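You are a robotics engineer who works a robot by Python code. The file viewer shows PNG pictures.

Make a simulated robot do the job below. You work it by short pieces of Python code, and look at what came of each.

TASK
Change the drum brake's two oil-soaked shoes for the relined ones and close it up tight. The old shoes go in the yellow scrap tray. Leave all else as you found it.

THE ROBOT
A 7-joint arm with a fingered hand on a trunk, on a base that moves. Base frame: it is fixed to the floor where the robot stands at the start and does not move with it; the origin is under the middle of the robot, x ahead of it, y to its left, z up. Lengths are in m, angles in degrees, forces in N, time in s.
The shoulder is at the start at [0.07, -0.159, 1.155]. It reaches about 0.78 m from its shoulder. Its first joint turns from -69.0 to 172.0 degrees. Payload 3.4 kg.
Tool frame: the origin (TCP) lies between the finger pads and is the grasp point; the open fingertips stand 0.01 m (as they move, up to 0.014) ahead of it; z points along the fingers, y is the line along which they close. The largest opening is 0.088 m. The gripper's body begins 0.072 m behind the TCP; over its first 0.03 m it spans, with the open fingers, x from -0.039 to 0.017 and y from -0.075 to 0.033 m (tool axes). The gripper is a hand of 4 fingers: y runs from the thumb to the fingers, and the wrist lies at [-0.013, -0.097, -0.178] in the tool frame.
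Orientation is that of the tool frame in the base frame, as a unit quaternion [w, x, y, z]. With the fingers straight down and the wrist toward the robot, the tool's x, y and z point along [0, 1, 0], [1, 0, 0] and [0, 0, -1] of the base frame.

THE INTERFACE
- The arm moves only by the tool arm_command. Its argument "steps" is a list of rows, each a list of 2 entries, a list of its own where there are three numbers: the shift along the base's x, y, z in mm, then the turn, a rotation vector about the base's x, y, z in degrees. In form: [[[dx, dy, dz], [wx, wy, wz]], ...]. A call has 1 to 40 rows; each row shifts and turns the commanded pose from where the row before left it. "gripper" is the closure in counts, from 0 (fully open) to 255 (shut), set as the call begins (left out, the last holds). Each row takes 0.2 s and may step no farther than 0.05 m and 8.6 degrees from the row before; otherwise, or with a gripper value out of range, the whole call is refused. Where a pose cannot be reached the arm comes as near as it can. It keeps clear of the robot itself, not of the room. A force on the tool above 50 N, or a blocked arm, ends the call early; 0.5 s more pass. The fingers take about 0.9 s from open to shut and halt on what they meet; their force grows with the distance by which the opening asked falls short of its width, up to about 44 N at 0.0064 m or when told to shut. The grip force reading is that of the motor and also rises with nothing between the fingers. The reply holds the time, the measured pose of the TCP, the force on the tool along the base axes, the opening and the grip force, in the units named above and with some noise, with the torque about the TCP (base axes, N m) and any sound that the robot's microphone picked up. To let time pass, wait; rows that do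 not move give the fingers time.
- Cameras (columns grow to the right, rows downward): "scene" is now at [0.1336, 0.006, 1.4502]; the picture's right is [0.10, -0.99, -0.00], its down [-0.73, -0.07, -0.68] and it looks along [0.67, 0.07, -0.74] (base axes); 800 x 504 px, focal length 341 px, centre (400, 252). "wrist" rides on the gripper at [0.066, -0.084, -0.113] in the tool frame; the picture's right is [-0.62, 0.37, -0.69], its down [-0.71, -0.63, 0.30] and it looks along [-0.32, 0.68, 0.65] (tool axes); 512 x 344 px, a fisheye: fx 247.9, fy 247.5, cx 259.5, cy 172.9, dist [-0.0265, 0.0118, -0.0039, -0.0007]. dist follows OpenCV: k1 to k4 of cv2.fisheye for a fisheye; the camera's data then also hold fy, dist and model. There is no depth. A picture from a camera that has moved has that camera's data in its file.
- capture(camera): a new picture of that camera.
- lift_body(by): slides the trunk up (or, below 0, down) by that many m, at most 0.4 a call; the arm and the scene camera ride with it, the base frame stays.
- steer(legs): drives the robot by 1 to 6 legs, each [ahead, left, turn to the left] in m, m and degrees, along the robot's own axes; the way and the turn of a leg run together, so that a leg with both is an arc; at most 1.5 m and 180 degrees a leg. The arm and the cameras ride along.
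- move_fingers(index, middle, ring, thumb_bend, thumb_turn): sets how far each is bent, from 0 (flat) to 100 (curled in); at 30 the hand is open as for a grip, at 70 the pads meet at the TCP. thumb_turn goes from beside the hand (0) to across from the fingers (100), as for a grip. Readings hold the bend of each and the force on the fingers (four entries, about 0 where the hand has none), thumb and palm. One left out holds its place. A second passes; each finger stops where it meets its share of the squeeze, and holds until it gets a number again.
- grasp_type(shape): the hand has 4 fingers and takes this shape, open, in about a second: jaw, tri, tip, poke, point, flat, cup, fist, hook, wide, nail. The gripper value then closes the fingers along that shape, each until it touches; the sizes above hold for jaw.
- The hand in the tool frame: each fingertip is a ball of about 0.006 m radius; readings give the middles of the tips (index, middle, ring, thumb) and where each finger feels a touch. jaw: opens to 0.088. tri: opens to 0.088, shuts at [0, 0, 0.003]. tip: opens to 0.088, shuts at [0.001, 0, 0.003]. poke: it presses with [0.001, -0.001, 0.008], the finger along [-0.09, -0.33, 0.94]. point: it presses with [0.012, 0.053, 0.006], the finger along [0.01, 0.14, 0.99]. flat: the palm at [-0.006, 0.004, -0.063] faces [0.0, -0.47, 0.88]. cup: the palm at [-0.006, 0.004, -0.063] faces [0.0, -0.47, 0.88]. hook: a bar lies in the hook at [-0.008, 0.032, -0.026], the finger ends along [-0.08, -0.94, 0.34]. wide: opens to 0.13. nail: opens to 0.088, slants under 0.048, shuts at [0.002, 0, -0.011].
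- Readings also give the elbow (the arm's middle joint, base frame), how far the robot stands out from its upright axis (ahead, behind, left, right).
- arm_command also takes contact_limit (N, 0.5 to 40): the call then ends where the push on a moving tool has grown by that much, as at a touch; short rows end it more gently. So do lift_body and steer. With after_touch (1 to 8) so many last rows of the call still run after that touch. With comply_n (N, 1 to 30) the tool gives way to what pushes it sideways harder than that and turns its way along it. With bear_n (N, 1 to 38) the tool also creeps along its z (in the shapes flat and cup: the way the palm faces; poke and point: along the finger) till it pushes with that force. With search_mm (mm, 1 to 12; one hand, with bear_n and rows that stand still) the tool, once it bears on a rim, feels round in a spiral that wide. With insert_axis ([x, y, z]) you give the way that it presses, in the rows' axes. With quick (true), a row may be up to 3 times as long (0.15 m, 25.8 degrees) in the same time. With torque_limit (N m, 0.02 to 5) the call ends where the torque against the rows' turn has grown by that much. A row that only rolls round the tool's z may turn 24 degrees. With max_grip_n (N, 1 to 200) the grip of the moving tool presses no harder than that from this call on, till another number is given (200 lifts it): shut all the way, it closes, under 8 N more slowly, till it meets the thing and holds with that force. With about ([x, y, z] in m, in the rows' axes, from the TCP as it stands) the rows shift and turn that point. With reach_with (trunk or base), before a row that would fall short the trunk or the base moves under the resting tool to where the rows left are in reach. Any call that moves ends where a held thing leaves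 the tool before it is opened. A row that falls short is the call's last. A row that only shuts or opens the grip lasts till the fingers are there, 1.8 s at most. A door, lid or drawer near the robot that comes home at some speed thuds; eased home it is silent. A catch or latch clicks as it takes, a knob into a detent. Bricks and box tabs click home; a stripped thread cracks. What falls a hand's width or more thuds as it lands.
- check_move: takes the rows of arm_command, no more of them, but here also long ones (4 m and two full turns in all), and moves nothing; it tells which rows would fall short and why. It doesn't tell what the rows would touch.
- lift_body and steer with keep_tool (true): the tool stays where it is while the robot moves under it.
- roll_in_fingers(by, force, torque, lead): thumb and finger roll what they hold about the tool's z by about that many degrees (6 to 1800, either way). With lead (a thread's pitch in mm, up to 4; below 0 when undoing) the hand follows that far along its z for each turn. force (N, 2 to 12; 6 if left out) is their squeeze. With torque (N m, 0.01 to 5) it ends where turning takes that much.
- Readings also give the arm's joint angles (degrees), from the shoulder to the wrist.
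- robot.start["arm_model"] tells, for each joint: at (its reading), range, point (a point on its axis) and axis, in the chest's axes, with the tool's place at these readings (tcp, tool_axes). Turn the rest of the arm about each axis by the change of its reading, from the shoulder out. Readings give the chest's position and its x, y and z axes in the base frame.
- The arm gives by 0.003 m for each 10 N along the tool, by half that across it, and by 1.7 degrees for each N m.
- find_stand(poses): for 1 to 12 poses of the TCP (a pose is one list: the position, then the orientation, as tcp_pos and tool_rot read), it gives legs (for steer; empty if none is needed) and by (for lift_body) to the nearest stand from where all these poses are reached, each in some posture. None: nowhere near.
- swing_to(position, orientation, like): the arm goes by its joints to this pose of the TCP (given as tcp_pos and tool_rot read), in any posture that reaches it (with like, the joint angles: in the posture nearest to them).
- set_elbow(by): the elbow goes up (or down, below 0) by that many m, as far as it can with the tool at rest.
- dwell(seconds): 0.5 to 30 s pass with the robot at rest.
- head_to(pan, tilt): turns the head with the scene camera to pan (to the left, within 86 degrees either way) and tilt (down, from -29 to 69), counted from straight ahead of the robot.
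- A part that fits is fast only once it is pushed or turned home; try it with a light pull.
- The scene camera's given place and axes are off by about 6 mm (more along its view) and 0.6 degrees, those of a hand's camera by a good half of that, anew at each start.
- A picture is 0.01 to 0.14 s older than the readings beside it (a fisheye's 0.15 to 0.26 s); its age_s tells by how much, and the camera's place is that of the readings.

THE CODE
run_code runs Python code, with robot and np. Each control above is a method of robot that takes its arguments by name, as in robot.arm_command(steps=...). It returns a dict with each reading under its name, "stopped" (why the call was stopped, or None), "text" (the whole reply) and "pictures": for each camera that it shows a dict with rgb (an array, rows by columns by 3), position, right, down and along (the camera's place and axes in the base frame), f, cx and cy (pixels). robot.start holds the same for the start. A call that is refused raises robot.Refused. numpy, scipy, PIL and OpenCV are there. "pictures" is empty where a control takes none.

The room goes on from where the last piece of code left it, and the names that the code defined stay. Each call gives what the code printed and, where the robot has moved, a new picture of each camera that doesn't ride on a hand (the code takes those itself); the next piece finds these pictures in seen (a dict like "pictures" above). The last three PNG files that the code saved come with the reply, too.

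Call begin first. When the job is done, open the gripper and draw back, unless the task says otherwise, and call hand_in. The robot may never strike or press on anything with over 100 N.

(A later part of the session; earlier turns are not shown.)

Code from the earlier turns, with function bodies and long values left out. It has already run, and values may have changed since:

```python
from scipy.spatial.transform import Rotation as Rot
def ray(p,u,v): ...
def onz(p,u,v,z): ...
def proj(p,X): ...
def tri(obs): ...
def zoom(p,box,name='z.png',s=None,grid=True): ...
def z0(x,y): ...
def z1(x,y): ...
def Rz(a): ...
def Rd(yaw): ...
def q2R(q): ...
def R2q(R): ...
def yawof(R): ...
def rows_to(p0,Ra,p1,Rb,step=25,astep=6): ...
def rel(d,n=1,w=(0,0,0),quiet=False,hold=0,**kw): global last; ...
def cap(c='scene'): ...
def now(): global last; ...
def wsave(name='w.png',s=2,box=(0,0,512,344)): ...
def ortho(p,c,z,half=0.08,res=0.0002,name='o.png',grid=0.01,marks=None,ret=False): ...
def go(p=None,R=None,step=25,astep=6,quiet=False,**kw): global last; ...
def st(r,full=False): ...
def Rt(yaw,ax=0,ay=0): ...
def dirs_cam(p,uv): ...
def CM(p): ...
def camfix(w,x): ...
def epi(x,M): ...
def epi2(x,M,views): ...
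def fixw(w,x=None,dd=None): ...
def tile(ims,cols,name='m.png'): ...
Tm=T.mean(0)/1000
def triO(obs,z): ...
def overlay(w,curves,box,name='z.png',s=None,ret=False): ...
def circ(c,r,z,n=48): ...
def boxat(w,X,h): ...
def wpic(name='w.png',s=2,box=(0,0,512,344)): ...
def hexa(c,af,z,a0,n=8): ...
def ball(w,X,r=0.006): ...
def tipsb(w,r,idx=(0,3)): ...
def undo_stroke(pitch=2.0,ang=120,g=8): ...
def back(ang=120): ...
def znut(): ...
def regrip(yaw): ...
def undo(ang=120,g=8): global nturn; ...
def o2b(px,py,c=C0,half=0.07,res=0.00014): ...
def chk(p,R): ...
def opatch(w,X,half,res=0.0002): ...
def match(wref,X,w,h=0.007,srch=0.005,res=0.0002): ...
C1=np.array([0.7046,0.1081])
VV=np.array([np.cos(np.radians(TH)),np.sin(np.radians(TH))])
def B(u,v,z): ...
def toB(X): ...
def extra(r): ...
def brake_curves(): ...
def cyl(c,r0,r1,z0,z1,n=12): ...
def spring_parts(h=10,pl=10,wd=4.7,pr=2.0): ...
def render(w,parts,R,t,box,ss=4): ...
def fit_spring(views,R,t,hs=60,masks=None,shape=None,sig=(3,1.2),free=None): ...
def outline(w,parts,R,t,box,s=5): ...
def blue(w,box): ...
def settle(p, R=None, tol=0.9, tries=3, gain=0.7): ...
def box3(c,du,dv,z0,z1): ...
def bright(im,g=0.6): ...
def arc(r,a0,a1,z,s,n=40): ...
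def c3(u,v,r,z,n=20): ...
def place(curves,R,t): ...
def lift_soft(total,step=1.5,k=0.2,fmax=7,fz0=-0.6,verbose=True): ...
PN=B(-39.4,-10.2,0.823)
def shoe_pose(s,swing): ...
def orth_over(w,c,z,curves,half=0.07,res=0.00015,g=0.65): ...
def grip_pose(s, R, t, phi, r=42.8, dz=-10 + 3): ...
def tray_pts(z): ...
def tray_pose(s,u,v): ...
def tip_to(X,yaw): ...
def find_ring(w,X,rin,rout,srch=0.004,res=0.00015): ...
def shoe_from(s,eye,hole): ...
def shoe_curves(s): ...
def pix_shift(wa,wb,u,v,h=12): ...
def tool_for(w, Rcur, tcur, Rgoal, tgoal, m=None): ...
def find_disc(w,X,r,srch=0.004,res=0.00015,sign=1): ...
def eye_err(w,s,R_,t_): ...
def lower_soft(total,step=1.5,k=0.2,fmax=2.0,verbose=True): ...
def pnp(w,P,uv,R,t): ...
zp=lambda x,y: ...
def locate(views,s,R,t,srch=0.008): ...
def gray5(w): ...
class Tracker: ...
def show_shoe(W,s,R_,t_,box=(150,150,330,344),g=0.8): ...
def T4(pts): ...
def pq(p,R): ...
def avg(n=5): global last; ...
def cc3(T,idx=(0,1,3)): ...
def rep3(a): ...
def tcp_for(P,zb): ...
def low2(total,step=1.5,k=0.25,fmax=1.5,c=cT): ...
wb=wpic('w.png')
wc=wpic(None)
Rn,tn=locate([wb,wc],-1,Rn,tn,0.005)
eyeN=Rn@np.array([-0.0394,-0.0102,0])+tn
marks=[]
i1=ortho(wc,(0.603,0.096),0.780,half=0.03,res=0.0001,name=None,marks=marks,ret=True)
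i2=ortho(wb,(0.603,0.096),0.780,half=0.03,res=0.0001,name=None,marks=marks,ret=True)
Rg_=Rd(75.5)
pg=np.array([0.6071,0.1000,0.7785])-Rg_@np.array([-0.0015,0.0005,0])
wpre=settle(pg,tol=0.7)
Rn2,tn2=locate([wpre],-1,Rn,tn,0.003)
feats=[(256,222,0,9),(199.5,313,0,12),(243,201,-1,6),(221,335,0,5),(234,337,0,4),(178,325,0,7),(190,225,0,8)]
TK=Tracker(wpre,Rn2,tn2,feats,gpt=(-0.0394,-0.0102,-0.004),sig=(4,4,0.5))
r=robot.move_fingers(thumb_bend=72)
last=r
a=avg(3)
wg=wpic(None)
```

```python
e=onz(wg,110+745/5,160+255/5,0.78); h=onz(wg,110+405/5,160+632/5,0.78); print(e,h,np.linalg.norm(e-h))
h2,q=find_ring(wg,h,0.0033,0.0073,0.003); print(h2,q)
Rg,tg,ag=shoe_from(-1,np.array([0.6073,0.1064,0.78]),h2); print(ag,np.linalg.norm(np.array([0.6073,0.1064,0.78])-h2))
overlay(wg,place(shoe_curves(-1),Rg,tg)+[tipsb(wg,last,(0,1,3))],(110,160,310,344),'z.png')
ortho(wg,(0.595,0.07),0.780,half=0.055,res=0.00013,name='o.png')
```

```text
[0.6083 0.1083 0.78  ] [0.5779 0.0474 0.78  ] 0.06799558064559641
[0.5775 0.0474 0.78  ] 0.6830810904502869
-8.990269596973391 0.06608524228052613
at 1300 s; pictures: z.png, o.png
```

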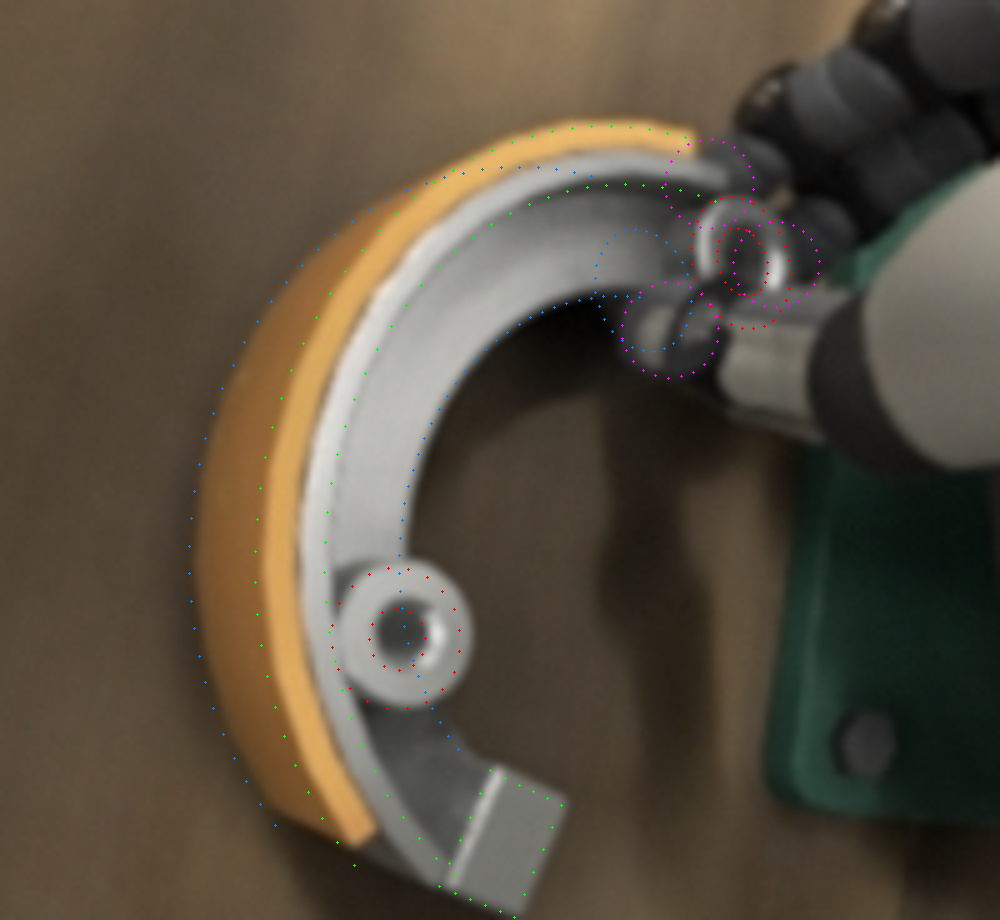

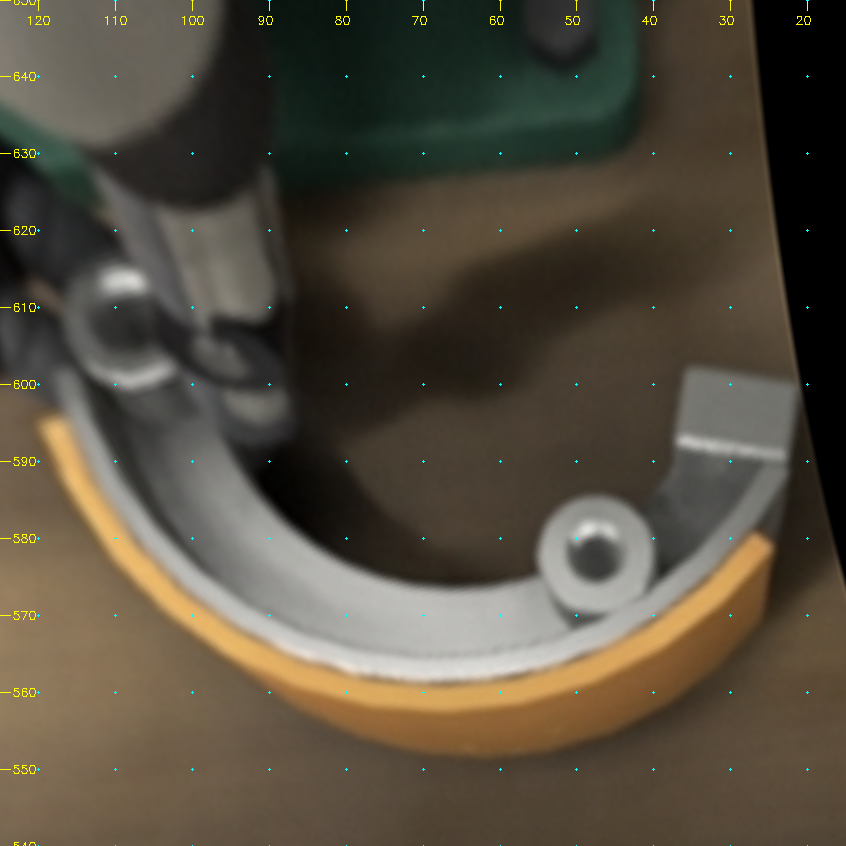

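```python
Rg,tg,ag=shoe_from(-1,np.array([0.6081,0.1083,0.78]),np.array([0.5777,0.0474,0.78])); print(ag)
feats=[(258,210,0,7),(191,286.5,0,12),(247,188,-1,5),(209,314,0,5),(222,321,0,4),(183,326,0,6),(200,335,0,4),(200,194,-1,7)]
TK=Tracker(wg,Rg,tg,feats,gpt=(-0.0394,-0.0102,-0.004),sig=(0.7,0.7,0.4))
r=rel([0,0,8],n=5,hold=3)
a=avg(2); X,c=rep3(a)
wl=wpic(None)
TKtrack=TK.track
def trk(w,**k):
    w2=dict(w); 
    return TK.track(w,**k)
try:
    Rc,tc=TK.track(wl,passes=(4,2))
    show_shoe(wl,-1,Rc,tc,box=(110,160,310,344))
except Exception as e:
    print(e); zoom(wl,(110,160,310,344),'z.png',s=5)
```

```text
-8.705650700280785
t=1301.8 p=[0.6055, 0.1008, 0.7859] yaw=75.7 z=[ 0.  0. -1.] F=[0.18, -0.4, -0.98] M=[0.02, -0.02, 0.02] gap=0.0082 gf=12.4 ff=[6.8, 7.1, 0.0, 0.1, 11.3, 0.0]  touch: [[0.0041, 0.0141, 0.0041], [-0.0062, 0.0126, 0.0044], -, [0.0013, -0.0012, 0.0026]]
tcp [0.6054 0.1008 0.7858] tips [[5.7, 17.0, 4.3], [-8.7, 14.2, 4.7], [1.4, -6.1, 2.3]] c [0.4 6. ] r 6.2 X [0.6066 0.1067 0.7828] F [ 0.01  0.18 -0.77] ff [ 6.8  7.2  0.   0.  11.4  0. ] touch [[0.0039, 0.0135, 0.0039], [-0.006, 0.0114, 0.0051], None, [0.0009, -0.0021, 0.0036]]
shift [ 0.3 -0.2 -0.   0.5  0.5  0.2] ncc [0.99 0.99 0.99 0.99 1.   1.   0.99 0.99] res [0.  0.3 0.7 0.4 0.1 0.1 0.1 0.3] up [-0.008 -0.007  1.   ]
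at 1303 s; pictures: scene, z.png
```

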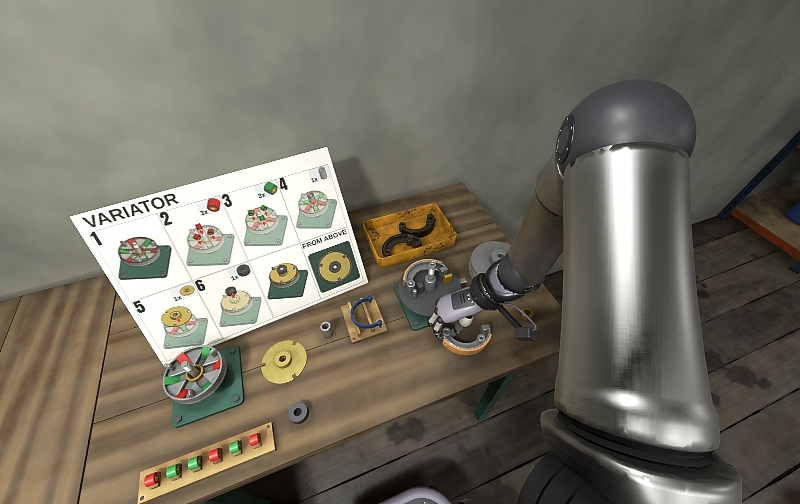

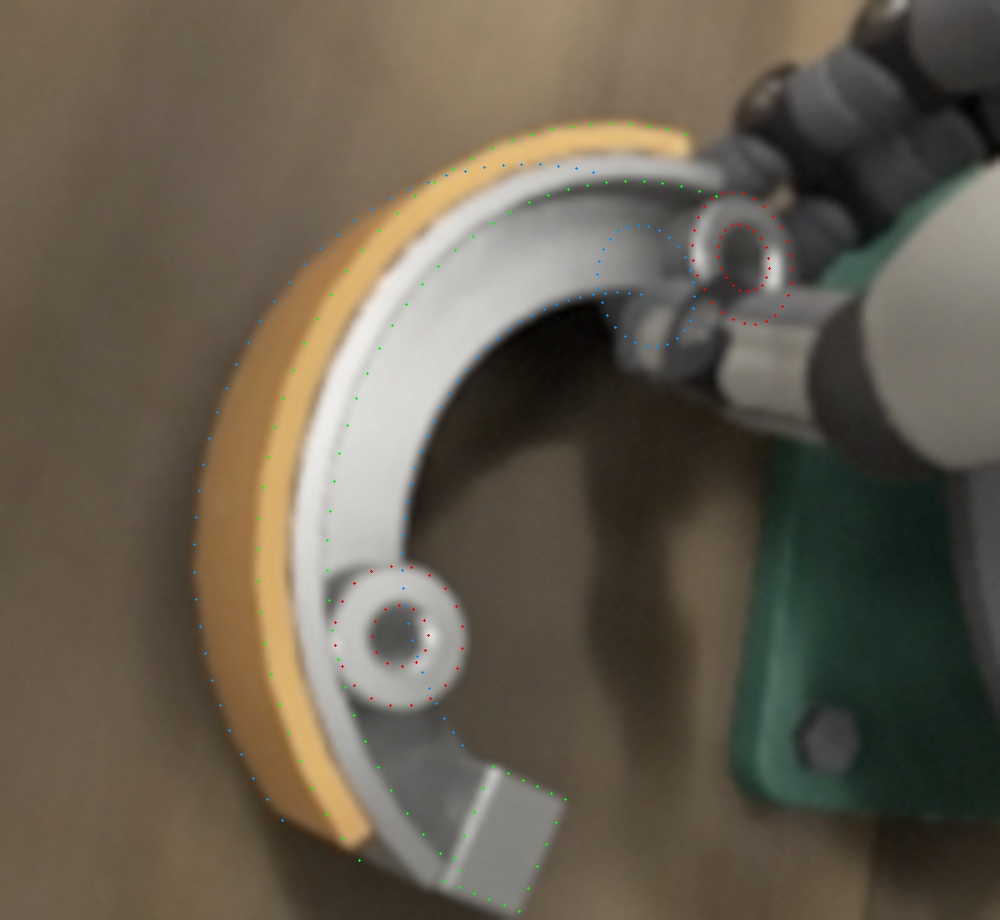

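```python
r=rel([0,0,122],n=8,hold=1)
w=wpic(None); Rc,tc=TK.track(w,passes=(4,2))
Rgoal,tgoal=shoe_pose(-1,12)
pT,Rtool=tool_for(w,Rc,tc,Rgoal,tgoal+[0,0,0.088])
print(pT,yawof(Rtool),Rtool[:,2])
r=go(pT,Rtool,step=15,astep=3)
w=wpic(None); Rc,tc=TK.track(w,passes=(4,2))
r=go(pT-[0,0,0.052],Rtool,step=8,astep=3)
w=wpic('w.png'); Rc,tc=TK.track(w,passes=(4,2))
d,q=find_disc(w,[*PN[:2],0.8255],0.0033); print(d,q,PN)
print(Rc@np.array([-0.0394,-0.0102,0])+tc,Rc@np.array([-0.0394,-0.0102,-0.02])+tc)
show_shoe(w,-1,Rc,tc,box=(130,160,330,344))
```

```text
t=1305.4 p=[0.6046, 0.101, 0.9075] yaw=75.5 z=[-0.002 -0.002 -1.   ] F=[-0.5, 0.3, -0.5] M=[0.0, -0.04, 0.03] gap=0.0082 gf=13.0 ff=[7.0, 7.1, 0.0, 0.1, 11.2, 0.1]  touch: [[0.0045, 0.0143, 0.0036], [-0.0057, 0.0118, 0.0045], -, [0.0015, -0.0016, 0.0033]]
shift [ 0.1  0.2 -0.2  4.1  0.8  0.1] ncc [0.98 0.99 0.95 0.97 1.   0.98 0.97 0.98] res [0.1 0.3 0.4 0.2 0.3 0.1 0.2 0.6] up [-0.071 -0.003  0.998]
[0.6884 0.1387 0.9099] 77.7925502549108 [-0.0731 -0.0073 -0.9975]
t=1308.4 p=[0.6889, 0.139, 0.9104] yaw=77.7 z=[-0.068  0.001 -0.998] F=[-0.4, 0.9, -0.7] M=[0.04, -0.02, 0.0] gap=0.0081 gf=12.5 ff=[7.1, 7.0, 0.0, 0.1, 11.2, 0.0]  touch: [[0.0047, 0.0145, 0.0038], [-0.006, 0.012, 0.0051], -, [0.0011, -0.0022, 0.0028]]
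shift [ 0.1  0.5 -0.1  4.9  1.6  0.3] ncc [0.98 0.96 0.98 0.97 0.87 0.99 0.99 0.98] res [0.2 0.6 0.6 0.3 0.8 0.2 0.1 2.1] up [-0.021 -0.019  1.   ]
t=1311.2 p=[0.6881, 0.1388, 0.8589] yaw=77.9 z=[-0.073 -0.01  -0.997] F=[0.2, 0.4, 0.2] M=[0.03, -0.02, 0.0] gap=0.0081 gf=12.9 ff=[7.1, 7.0, 0.1, 0.0, 11.1, 0.0]  touch: [[0.0038, 0.0138, 0.0037], [-0.0057, 0.0123, 0.0051], -, [0.0011, -0.0023, 0.0027]]
shift [ 0.3  0.2 -0.1  2.3  0.4 -0.6] ncc [0.98 0.97 0.8  0.99 0.81 0.99 0.98 0.98] res [0.1 0.6 1.1 0.2 3.  0.2 0.3 0.3] up [0.032 0.011 1.   ]
[0.6866 0.1504 0.8255] 0.39903882145881653 [0.6907 0.1463 0.823 ]
[0.6906 0.1456 0.8599] [0.6899 0.1454 0.8399]
at 1312 s; pictures: scene, w.png, z.png
```

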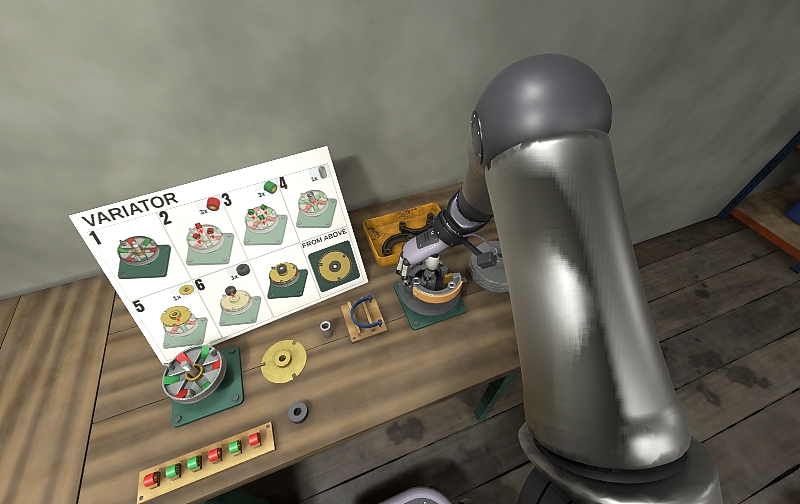

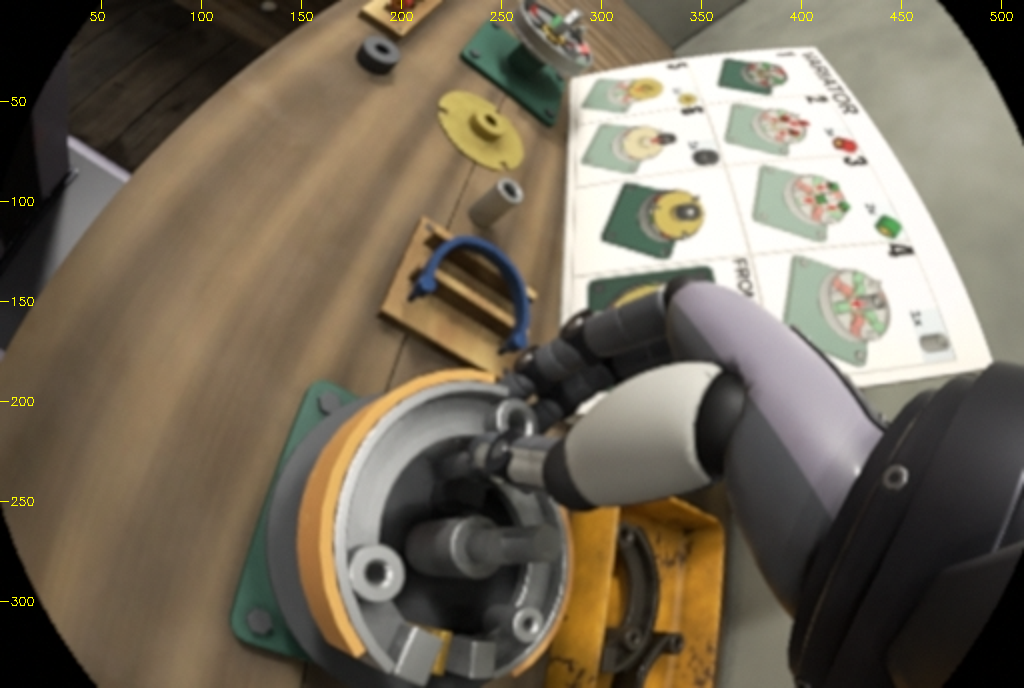

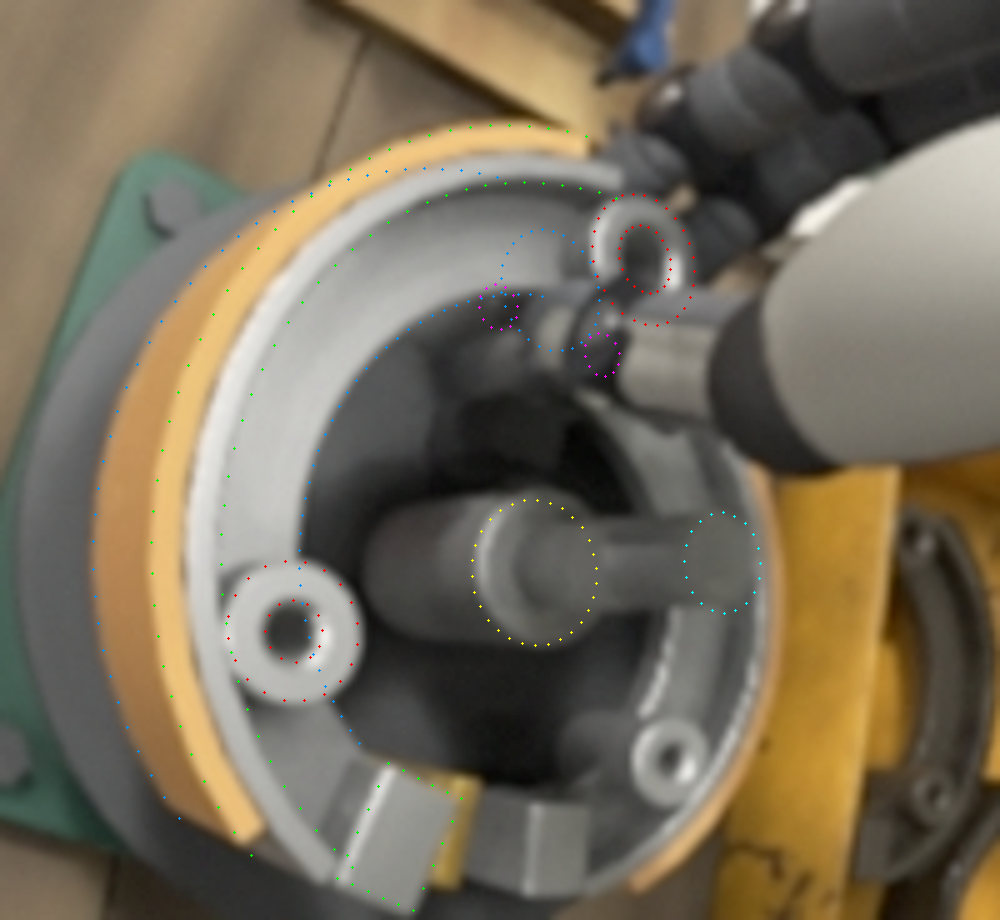

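```python
eT=w['R'].T@(Rc@np.array([-0.0394,-0.0102,-0.004])+tc-(0.55*w['tcp']+0.45*(np.array(w['raw']['position'])-w['R']@Tm))); print(eT)
Rtool=Rot.from_rotvec(np.radians([-0.3,1.5,0])).as_matrix()@Rd(78); print(Rtool[:,2])
pT=np.array([0.6907,0.1460,0.832+0.016])-Rtool@eT
r=go(pT,Rtool,step=3,astep=1.5)
w=settle(pT,tol=0.7); Rc,tc=TK.track(w,passes=(3,2))
print(Rc@np.array([-0.0394,-0.0102,0])+tc,Rc@np.array([-0.0394,-0.0102,-0.02])+tc)
r=low2(15,c=eT)
w=wpic(None); Rc,tc=TK.track(w,passes=(3,2))
show_shoe(w,-1,Rc,tc,box=(130,160,330,344))
```

```text
[-0.001   0.0078  0.0029]
[-0.0262 -0.0052 -0.9996]
t=1313.3 p=[0.6889, 0.1394, 0.8491] yaw=78.2 z=[-0.031 -0.007 -1.   ] F=[-1.2, 0.0, -1.2] M=[0.06, -0.02, -0.03] gap=0.0081 gf=12.9 ff=[7.0, 6.9, 0.0, 0.1, 11.2, 0.0]  touch: [[0.0039, 0.0144, 0.0039], [-0.0065, 0.012, 0.0043], -, [0.0011, -0.0026, 0.0023]]
settled, err [-0.6  0.2 -0.4] yaw 78.2
shift [ 0.3  0.  -0.1  1.7  0.8 -0.4] ncc [0.99 0.97 0.87 0.99 0.9  0.99 0.99 0.99] res [0.  0.1 1.1 0.2 1.2 0.  0.4 0.2] up [-0.    -0.004  1.   ]
[0.6894 0.1463 0.8516] [0.6894 0.1464 0.8316]
1.5 [692.  145.  847.5] [-0.01  0.13 -1.05] [7.0, 7.0] 11.3  
3.0 [690.6 146.5 845.6] [ 0.03  0.14 -0.71] [7.0, 7.1] 11.2  
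4.5 [690.2 145.6 845.3] [-0.17 -0.26 -0.6 ] [7.0, 7.0] 11.1  
6.0 [691.9 146.3 842.6] [ 0.18 -0.08 -0.65] [7.0, 7.0] 11.3  
7.5 [689.1 145.8 840.5] [0.82 1.16 0.57] [8.6, 4.8] 10.5  
9.0 [690.1 146.6 839.6] [-0.98  0.72 -0.13] [9.3, 4.6] 10.6  
10.5 [689.  146.5 838.5] [-0.4  0.3 -1.1] [9.0, 4.5] 10.7  
12.0 [689.1 145.5 834.5] [-0.32  0.06 -0.68] [9.1, 4.4] 10.8  
13.5 [689.5 146.5 834.7] [-0.33 -0.22 -1.07] [8.8, 4.4] 10.9  
15.0 [690.6 147.6 833.6] [-0.86 -0.02 -0.95] [9.1, 4.2] 10.8  
shift [ 0.   1.4  0.1 -3.1  6.   2.3] ncc [0.95 0.4  0.95 0.71 0.74 0.53 0.79 0.97] res [0.1 5.6 3.  2.6 0.1 3.8 1.9 0.3] up [ 0.076 -0.101  0.992]
at 1330 s; pictures: scene, z.png
```

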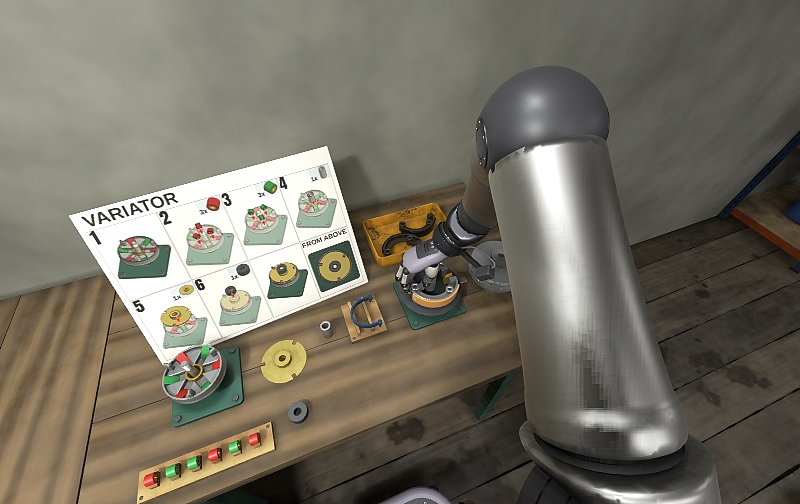

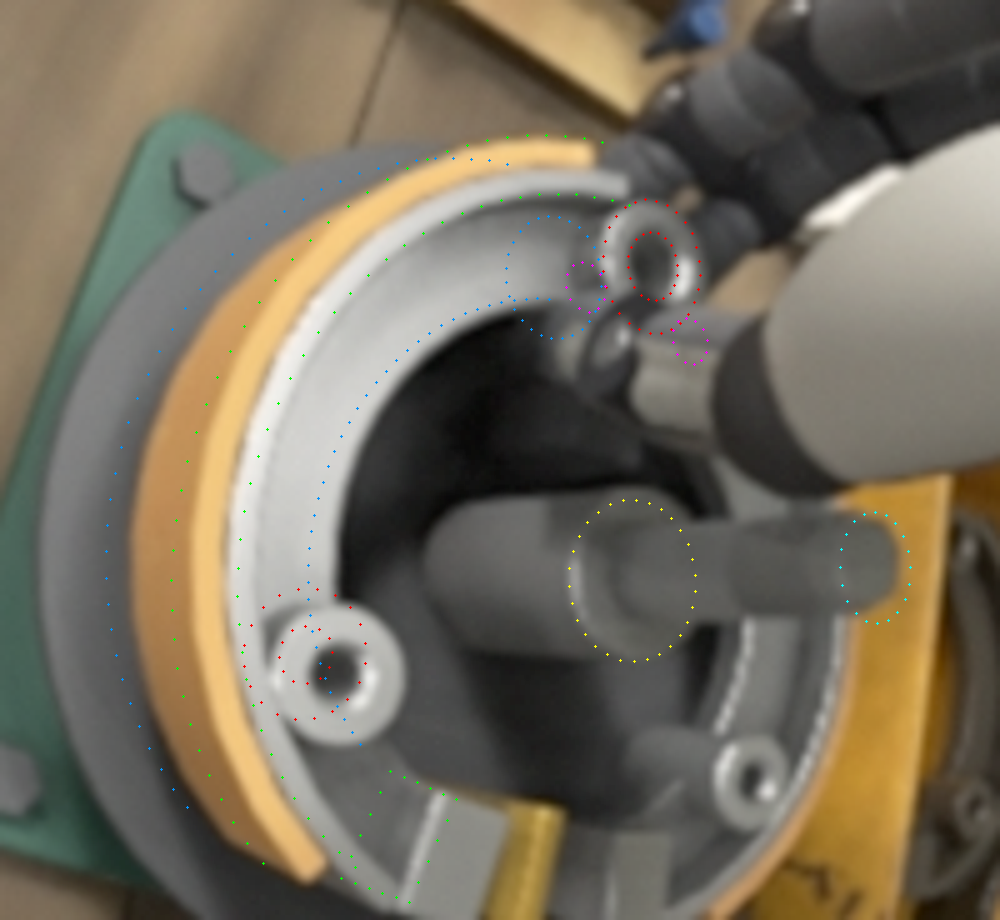

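```python
r=low2(18,c=eT,fmax=1.5)
print(r.get('touch'))
w=wpic('z.png',s=5,box=(130,160,330,344))
```

```text
1.5 [690.1 147.5 831.6] [-0.68  0.11 -0.61] [9.3, 4.5] 10.6  
3.0 [690.7 147.6 830.5] [-0.46  0.25 -0.61] [9.2, 4.4] 10.7  
4.5 [691.1 146.4 828.8] [-0.59 -0.35 -0.66] [9.2, 4.4] 10.7  
6.0 [689.8 146.6 827.9] [-0.22  0.88 -0.64] [9.5, 4.9] 10.4  
7.5 [690.1 146.6 825.6] [-0.34  0.51 -0.72] [9.3, 5.1] 10.6  
9.0 [690.3 147.2 824.3] [-0.5   0.19 -0.49] [9.2, 5.0] 10.7  
10.5 [689.8 147.1 823.6] [ 0.19  0.68 -0.37] [9.7, 5.4] 10.2  
12.0 [688.8 147.3 821.9] [ 0.17  0.12 -0.58] [9.2, 4.8] 10.6  
13.5 [689.3 147.9 820.2] [-0.1  -0.21 -0.4 ] [9.3, 4.6] 10.7  
15.0 [688.9 147.4 818. ] [ 0.12  0.41 -0.46] [9.9, 5.2] 10.4  
16.5 [689.3 147.1 817.6] [-0.22 -0.25 -0.14] [9.5, 4.6] 10.8  
18.0 [689.3 146.9 817.3] [0.34 0.65 1.39] [10.3, 4.5] 11.0  
[[0.0034, 0.014, 0.0041], [-0.0089, 0.0129, 0.0038], None, [-0.0019, -0.0011, 0.0011]]
at 1345 s; pictures: scene, z.png
```

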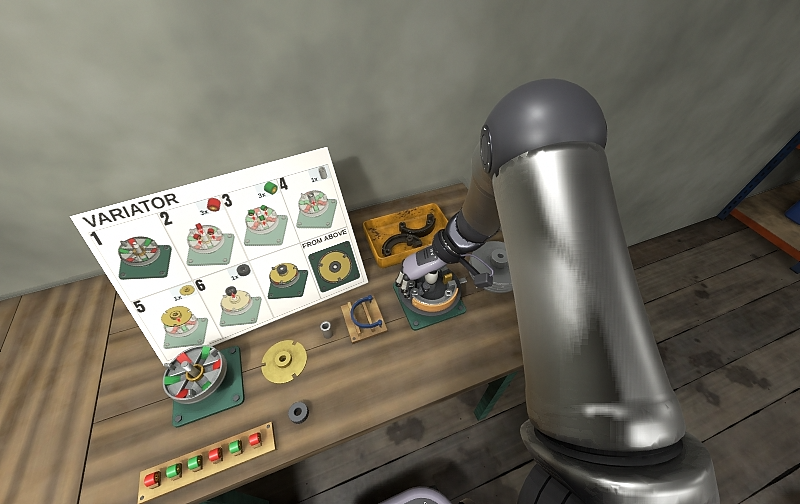

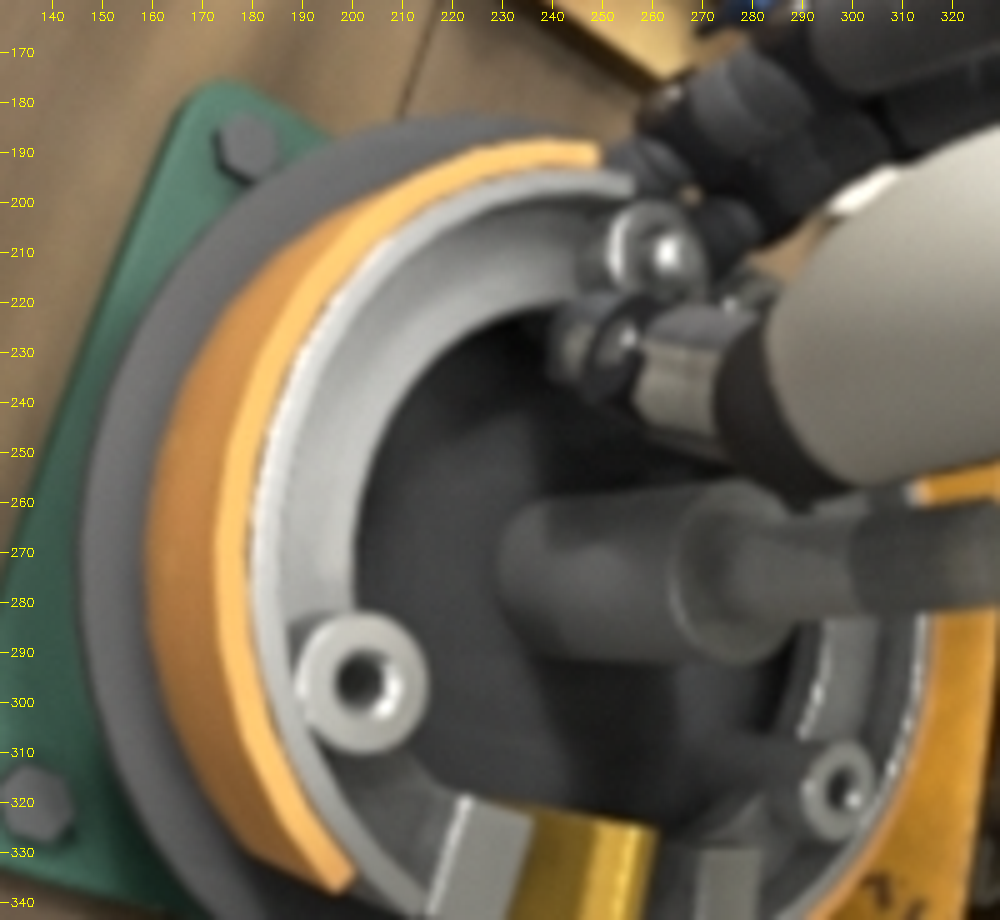

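```python
r=rel([0,0,0.7],hold=2)
r=robot.move_fingers(thumb_bend=65); last=r; st(r); print(r['fingertips'])
r=robot.move_fingers(index=54,middle=54); last=r; st(r); print(r['fingertips'])
r=rel([0,0,14],n=5,hold=1,contact_limit=5)
r=rel([0,0,70],n=5,hold=1)
r=go(np.array([0.71,0.16,0.905]),Rd(110))
w=wpic('w.png')
ortho(w,C1,0.8225,half=0.075,res=0.00017,name='o.png')
```

```text
t=1345.5 p=[0.6871, 0.1395, 0.8203] yaw=78.4 z=[-0.023 -0.006 -1.   ] F=[-1.09, -0.02, 1.79] M=[0.07, 0.01, 0.02] gap=0.0077 gf=13.0 ff=[10.2, 4.7, 0.0, 0.0, 11.2, 0.0]  touch: [[0.0023, 0.0144, 0.0036], [-0.0079, 0.0128, 0.0045], -, [-0.002, -0.001, 0.0007]]
t=1346.5 p=[0.6878, 0.1398, 0.8206] yaw=78.4 z=[-0.023 -0.006 -1.   ] F=[-0.64, 0.91, 1.04] M=[-0.02, 0.0, 0.01] gap=0.013 gf=0.2 ff=[1.1, 0.9, 0.1, 0.1, 0.0, 0.0]  touch: [[0.0035, 0.0133, 0.0043], [-0.0107, 0.014, 0.0039], -, -]
[[0.0051, 0.017, 0.0038], [-0.0103, 0.0169, 0.0041], [-0.0219, -0.0063, -0.0471], [-0.003, -0.0102, 0.0006]]
t=1347.5 p=[0.6884, 0.1404, 0.8201] yaw=78.3 z=[-0.023 -0.006 -1.   ] F=[-0.09, 0.37, 0.06] M=[-0.01, -0.01, -0.02] gap=0.0206 gf=0.0 ff=[0.0, 0.1, 0.1, 0.0, 0.0, 0.1]  
[[0.005, 0.0228, 0.0028], [-0.0086, 0.0228, 0.003], [-0.0219, -0.0063, -0.0471], [-0.0029, -0.0114, 0.0017]]
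t=1349.0 p=[0.6873, 0.1394, 0.8321] yaw=78.3 z=[-0.025 -0.007 -1.   ] F=[-0.7, -0.5, -0.3] M=[-0.04, 0.04, 0.0] gap=0.0207 gf=0.0 ff=[0.0, 0.0, 0.0, 0.0, 0.0, 0.0]  
t=1350.5 p=[0.6875, 0.1395, 0.9038] yaw=78.3 z=[-0.023 -0.006 -1.   ] F=[0.4, 1.0, -0.3] M=[-0.02, 0.01, 0.03] gap=0.0207 gf=0.0 ff=[0.1, 0.0, 0.0, 0.0, 0.1, 0.1]  
t=1352.8 p=[0.7088, 0.1598, 0.9048] yaw=110.0 z=[-0.009  0.003 -1.   ] F=[0.1, 0.0, 0.3] M=[-0.01, -0.01, 0.02] gap=0.0207 gf=0.2 ff=[0.1, 0.0, 0.0, 0.1, 0.0, 0.1]
at 1353 s; pictures: scene, w.png, o.png
```

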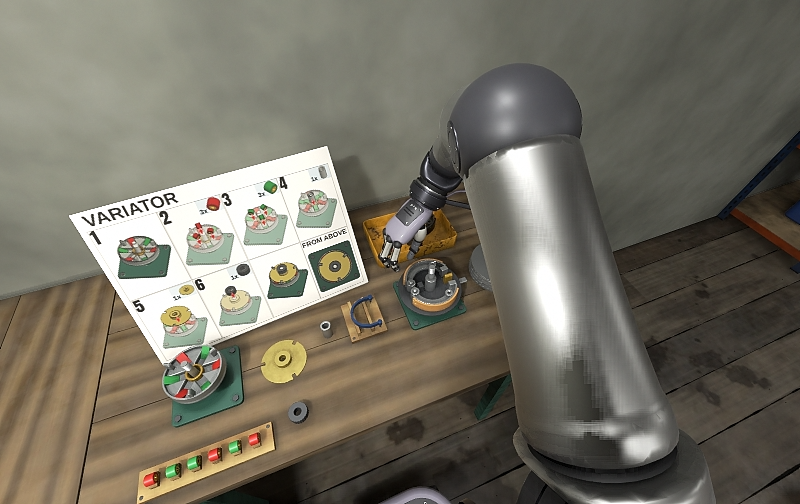

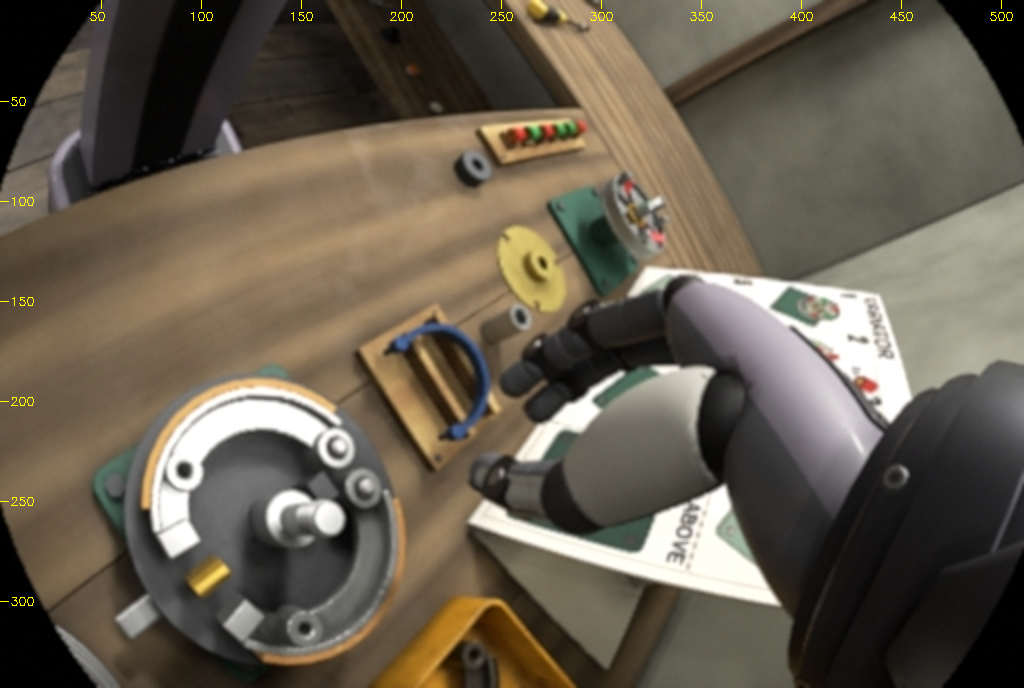

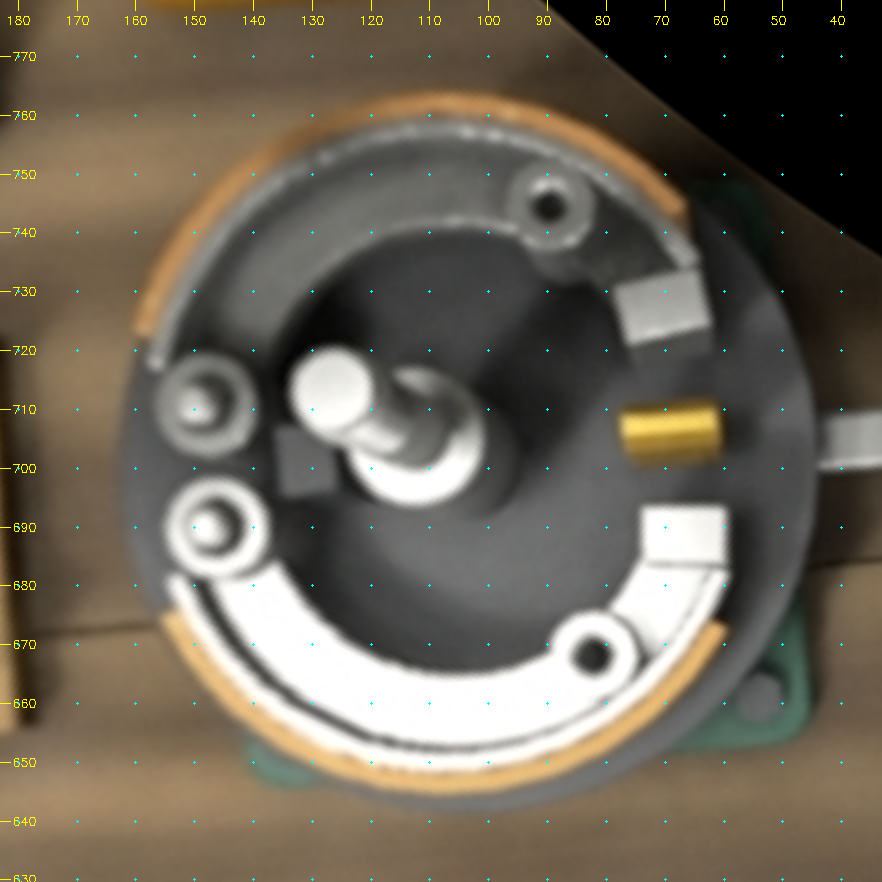

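```python
r=robot.grasp_type(shape='poke'); last=r; print(r['fingertips'])
Rp=Rd(95.5)
bc=np.array(r['fingertips'][0])
def ballto(u,v,z,**k): return go(B(u,v,z)-Rp@bc,Rp,**k)
r=ballto(17,-72,0.90)
r=ballto(17,-72,0.835)
r=ballto(17,-72,0.816,step=6,contact_limit=3)
for k in range(14):
    d=VV[:2]*(3 if k<2 else 1.5)
    r=rel([d[0],d[1],0],hold=3,quiet=True); f=np.array(r['mean force'])
    print(toB(np.array(r['tcp_pos'])+Rp@bc),f,r['finger forces'][0])
    if -f[:2]@VV[:2]>1.8: break
w=wpic('w.png')
```

```text
[[0.0021, 0.0048, 0.003], [-0.0082, -0.0019, -0.0373], [-0.0208, -0.0049, -0.0417], [0.0093, 0.0007, -0.0316]]
t=1356.9 p=[0.6385, 0.0791, 0.9015] yaw=95.3 z=[ 0.002  0.    -1.   ] F=[-0.2, -0.3, -0.2] M=[0.04, 0.01, -0.02] gap=0.0 gf=0.2 ff=[0.1, 0.0, 0.1, 0.0, 0.1, 0.1]  
!! off by 3.2 mm 0.0 deg 
t=1358.5 p=[0.6345, 0.0806, 0.8397] yaw=95.5 z=[ 0.  0. -1.] F=[0.3, -0.5, 0.1] M=[-0.03, 0.01, 0.01] gap=0.0 gf=0.0 ff=[0.0, 0.0, 0.0, 0.0, 0.0, 0.0]  
t=1360.4 p=[0.6385, 0.0803, 0.8204] yaw=95.7 z=[ 0.  0. -1.] F=[0.0, 0.2, -0.9] M=[0.0, -0.02, 0.01] gap=0.0 gf=0.1 ff=[0.1, 0.0, 0.0, 0.0, 0.0, 0.0]  
[ 16.8 -67.8 815.4] [-0.44 -0.22 -0.32] 0.0
[ 16.5 -64.  815.9] [ 0.05 -0.03 -0.16] 0.0
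[ 17.6 -62.5 815.3] [-0.27  0.37  0.07] 0.0
[ 16.8 -60.8 816.3] [-0.27 -0.02  0.18] 0.0
[ 17.6 -60.  816.7] [-0.47 -0.21  0.03] 0.2
[ 17.5 -57.6 816. ] [-0.27 -0.35  0.05] 0.0
[ 17.6 -57.8 815.7] [ 0.06 -0.15  0.03] 0.1
[ 16.6 -56.1 816.6] [-0.65 -0.23  0.12] 0.6
[ 16.9 -56.5 816.7] [-3.81 -1.9   0.27] 4.4
at 1370 s; pictures: scene, w.png
```

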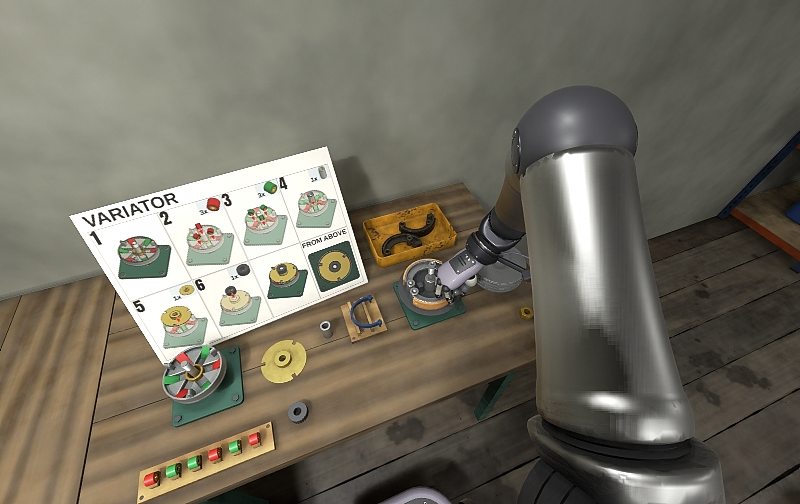

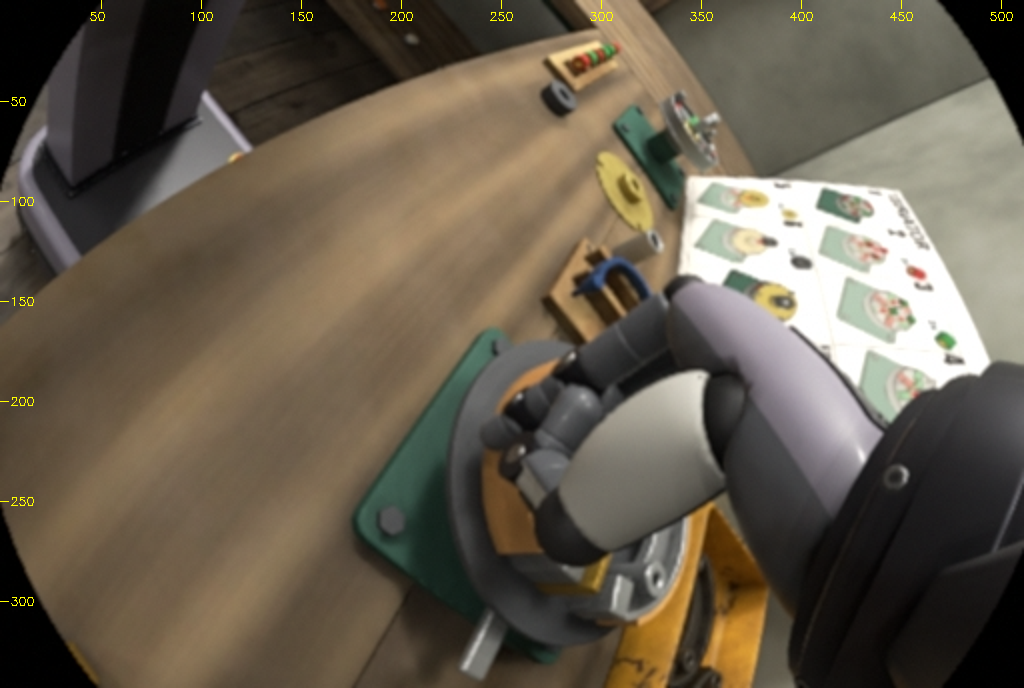

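```python
r=ballto(17,-66,0.817,step=3)
r=ballto(17,-66,0.905)
chk(B(17,73,0.816)-Rp@bc,Rp)
r=ballto(17,73,0.905)
r=ballto(17,73,0.838)
w=wpic('w.png')
r=ballto(17,73,0.816,step=6,contact_limit=3)
for k in range(14):
    d=-VV[:2]*(3 if k<3 else 1.5)
    r=rel([d[0],d[1],0],hold=3,quiet=True); f=np.array(r['mean force'])
    print(toB(np.array(r['tcp_pos'])+Rp@bc),f,r['finger forces'][0])
    if f[:2]@VV[:2]>1.8: break
r=ballto(17,66,0.817,step=3)
r=ballto(17,66,0.905)
```

```text
t=1371.9 p=[0.6446, 0.0797, 0.8201] yaw=95.4 z=[-0.002  0.002 -1.   ] F=[0.3, 0.5, -0.2] M=[-0.03, -0.02, -0.02] gap=0.0 gf=0.0 ff=[0.0, 0.0, 0.1, 0.0, 0.1, 0.0]  
t=1373.7 p=[0.6446, 0.0791, 0.9074] yaw=95.4 z=[ 0.004 -0.002 -1.   ] F=[-0.1, -0.4, -0.1] M=[0.02, 0.01, -0.01] gap=0.0 gf=0.1 ff=[0.0, 0.1, 0.0, 0.1, 0.0, 0.1]  
[0.7814 0.0936 0.819 ] every row is in reach
t=1376.5 p=[0.7811, 0.0927, 0.9078] yaw=95.5 z=[-0.004 -0.    -1.   ] F=[-0.3, 0.1, 0.0] M=[-0.03, 0.0, -0.01] gap=0.0 gf=0.0 ff=[0.0, 0.0, 0.0, 0.1, 0.1, 0.1]  
t=1378.2 p=[0.7803, 0.0945, 0.8407] yaw=95.5 z=[-0.002 -0.    -1.   ] F=[0.6, 0.2, -0.2] M=[0.01, -0.01, -0.03] gap=0.0 gf=0.1 ff=[0.0, 0.1, 0.0, 0.0, 0.0, 0.0]  
t=1380.6 p=[0.7817, 0.0939, 0.8193] yaw=95.5 z=[-0.004 -0.    -1.   ] F=[-0.3, 0.2, 0.2] M=[0.02, -0.02, 0.02] gap=0.0 gf=0.0 ff=[0.0, 0.0, 0.0, 0.0, 0.1, 0.1]  
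[ 15.8  71.  816.2] [ 0.   -0.05  0.24] 0.1
[ 17.3  68.6 816.8] [-0.12 -0.06  0.1 ] 0.0
[ 17.7  65.3 816.6] [ 0.15 -0.27 -0.1 ] 0.0
[ 16.5  64.2 817.1] [-0.07 -0.15 -0.06] 0.2
[ 16.8  62.5 815.8] [-0.13  0.16  0.18] 0.1
[ 17.5  60.7 816.5] [ 0.69 -0.58  0.06] 1.3
[ 16.9  59.2 816.5] [-0.02  0.06  0.  ] 0.0
[ 17.3  58.3 816.5] [ 0.47 -0.35  0.14] 0.8
[ 15.5  56.4 816.4] [ 0.79 -0.67  0.08] 1.0
[ 16.4  54.5 816.2] [2.13 0.09 0.23] 1.6
t=1392.3 p=[0.7749, 0.0928, 0.8201] yaw=95.4 z=[ 0.002 -0.002 -1.   ] F=[-0.1, -0.6, 0.3] M=[-0.02, 0.01, 0.01] gap=0.0 gf=0.1 ff=[0.0, 0.0, 0.1, 0.0, 0.1, 0.0]  
t=1394.2 p=[0.7754, 0.0934, 0.9086] yaw=95.4 z=[ 0.002 -0.002 -1.   ] F=[0.3, -0.3, -0.2] M=[0.01, -0.01, 0.0] gap=0.0 gf=0.0 ff=[0.0, 0.0, 0.0, 0.1, 0.1, 0.0]
at 1394 s; pictures: scene, w.png
```

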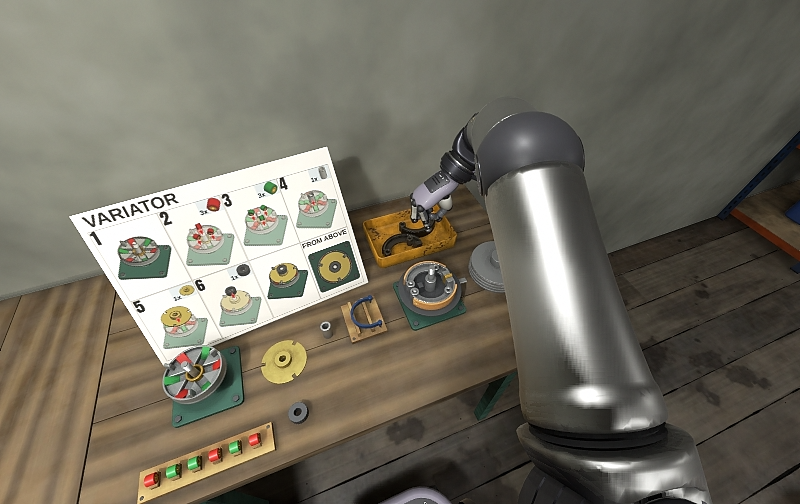

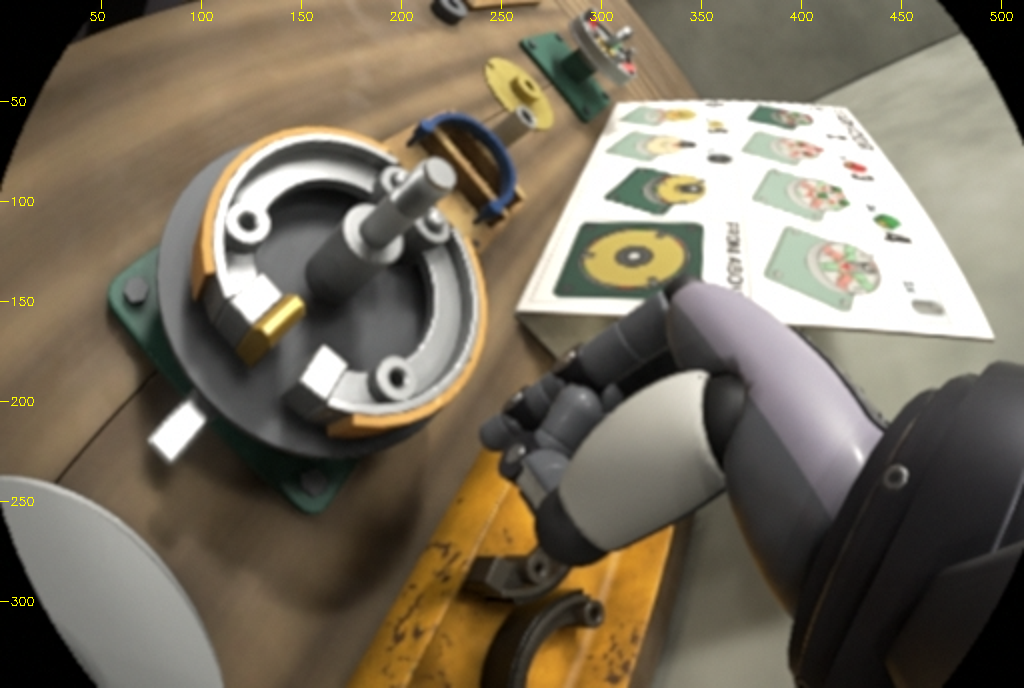

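```python
r=robot.grasp_type(shape='tip'); r=rel([0,0,0],hold=3,gripper=22)
r=go(np.array([0.73,0.15,0.905]),Rd(110))
v1=wpic(None)
r=go(np.array([0.74,0.06,0.905]),Rd(20))
v2=wpic('w.png')
for w in (v1,v2):
    print([ (lambda e:(toB(e[0]),round(e[1],2)))(find_ring(w,B(25.3,31*s,0.8225),0.0033,0.0073,0.004)) for s in (1,-1)])
tile([ortho(w,C1,0.8225,half=0.065,res=0.0002,name=None,ret=True) for w in (v1,v2)],2)
```

```text
t=1396.6 p=[0.7754, 0.0932, 0.9084] yaw=95.4 z=[ 0.002 -0.002 -1.   ] F=[-0.06, -0.18, -0.11] M=[-0.01, 0.02, 0.01] gap=0.0799 gf=0.2 ff=[0.0, 0.0, 0.0, 0.0, 0.0, 0.0]  
t=1398.3 p=[0.7291, 0.1496, 0.9041] yaw=110.0 z=[-0.005  0.003 -1.   ] F=[0.2, -0.4, 0.1] M=[0.0, -0.04, 0.01] gap=0.0799 gf=0.1 ff=[0.0, 0.1, 0.0, 0.0, 0.0, 0.0]  
t=1403.0 p=[0.7399, 0.0596, 0.9072] yaw=20.2 z=[-0.004 -0.002 -1.   ] F=[0.3, -0.3, 0.2] M=[-0.01, 0.0, 0.0] gap=0.0799 gf=0.1 ff=[0.0, 0.0, 0.0, 0.0, 0.0, 0.1]  
[(array([ 25.1,  30. , 822.5]), 0.7), (array([ 24.8, -30.4, 822.5]), 0.54)]
[(array([ 26.2,  30.4, 822.5]), 0.48), (array([ 26. , -29.6, 822.5]), 0.67)]
at 1404 s; pictures: scene, w.png, m.png
```

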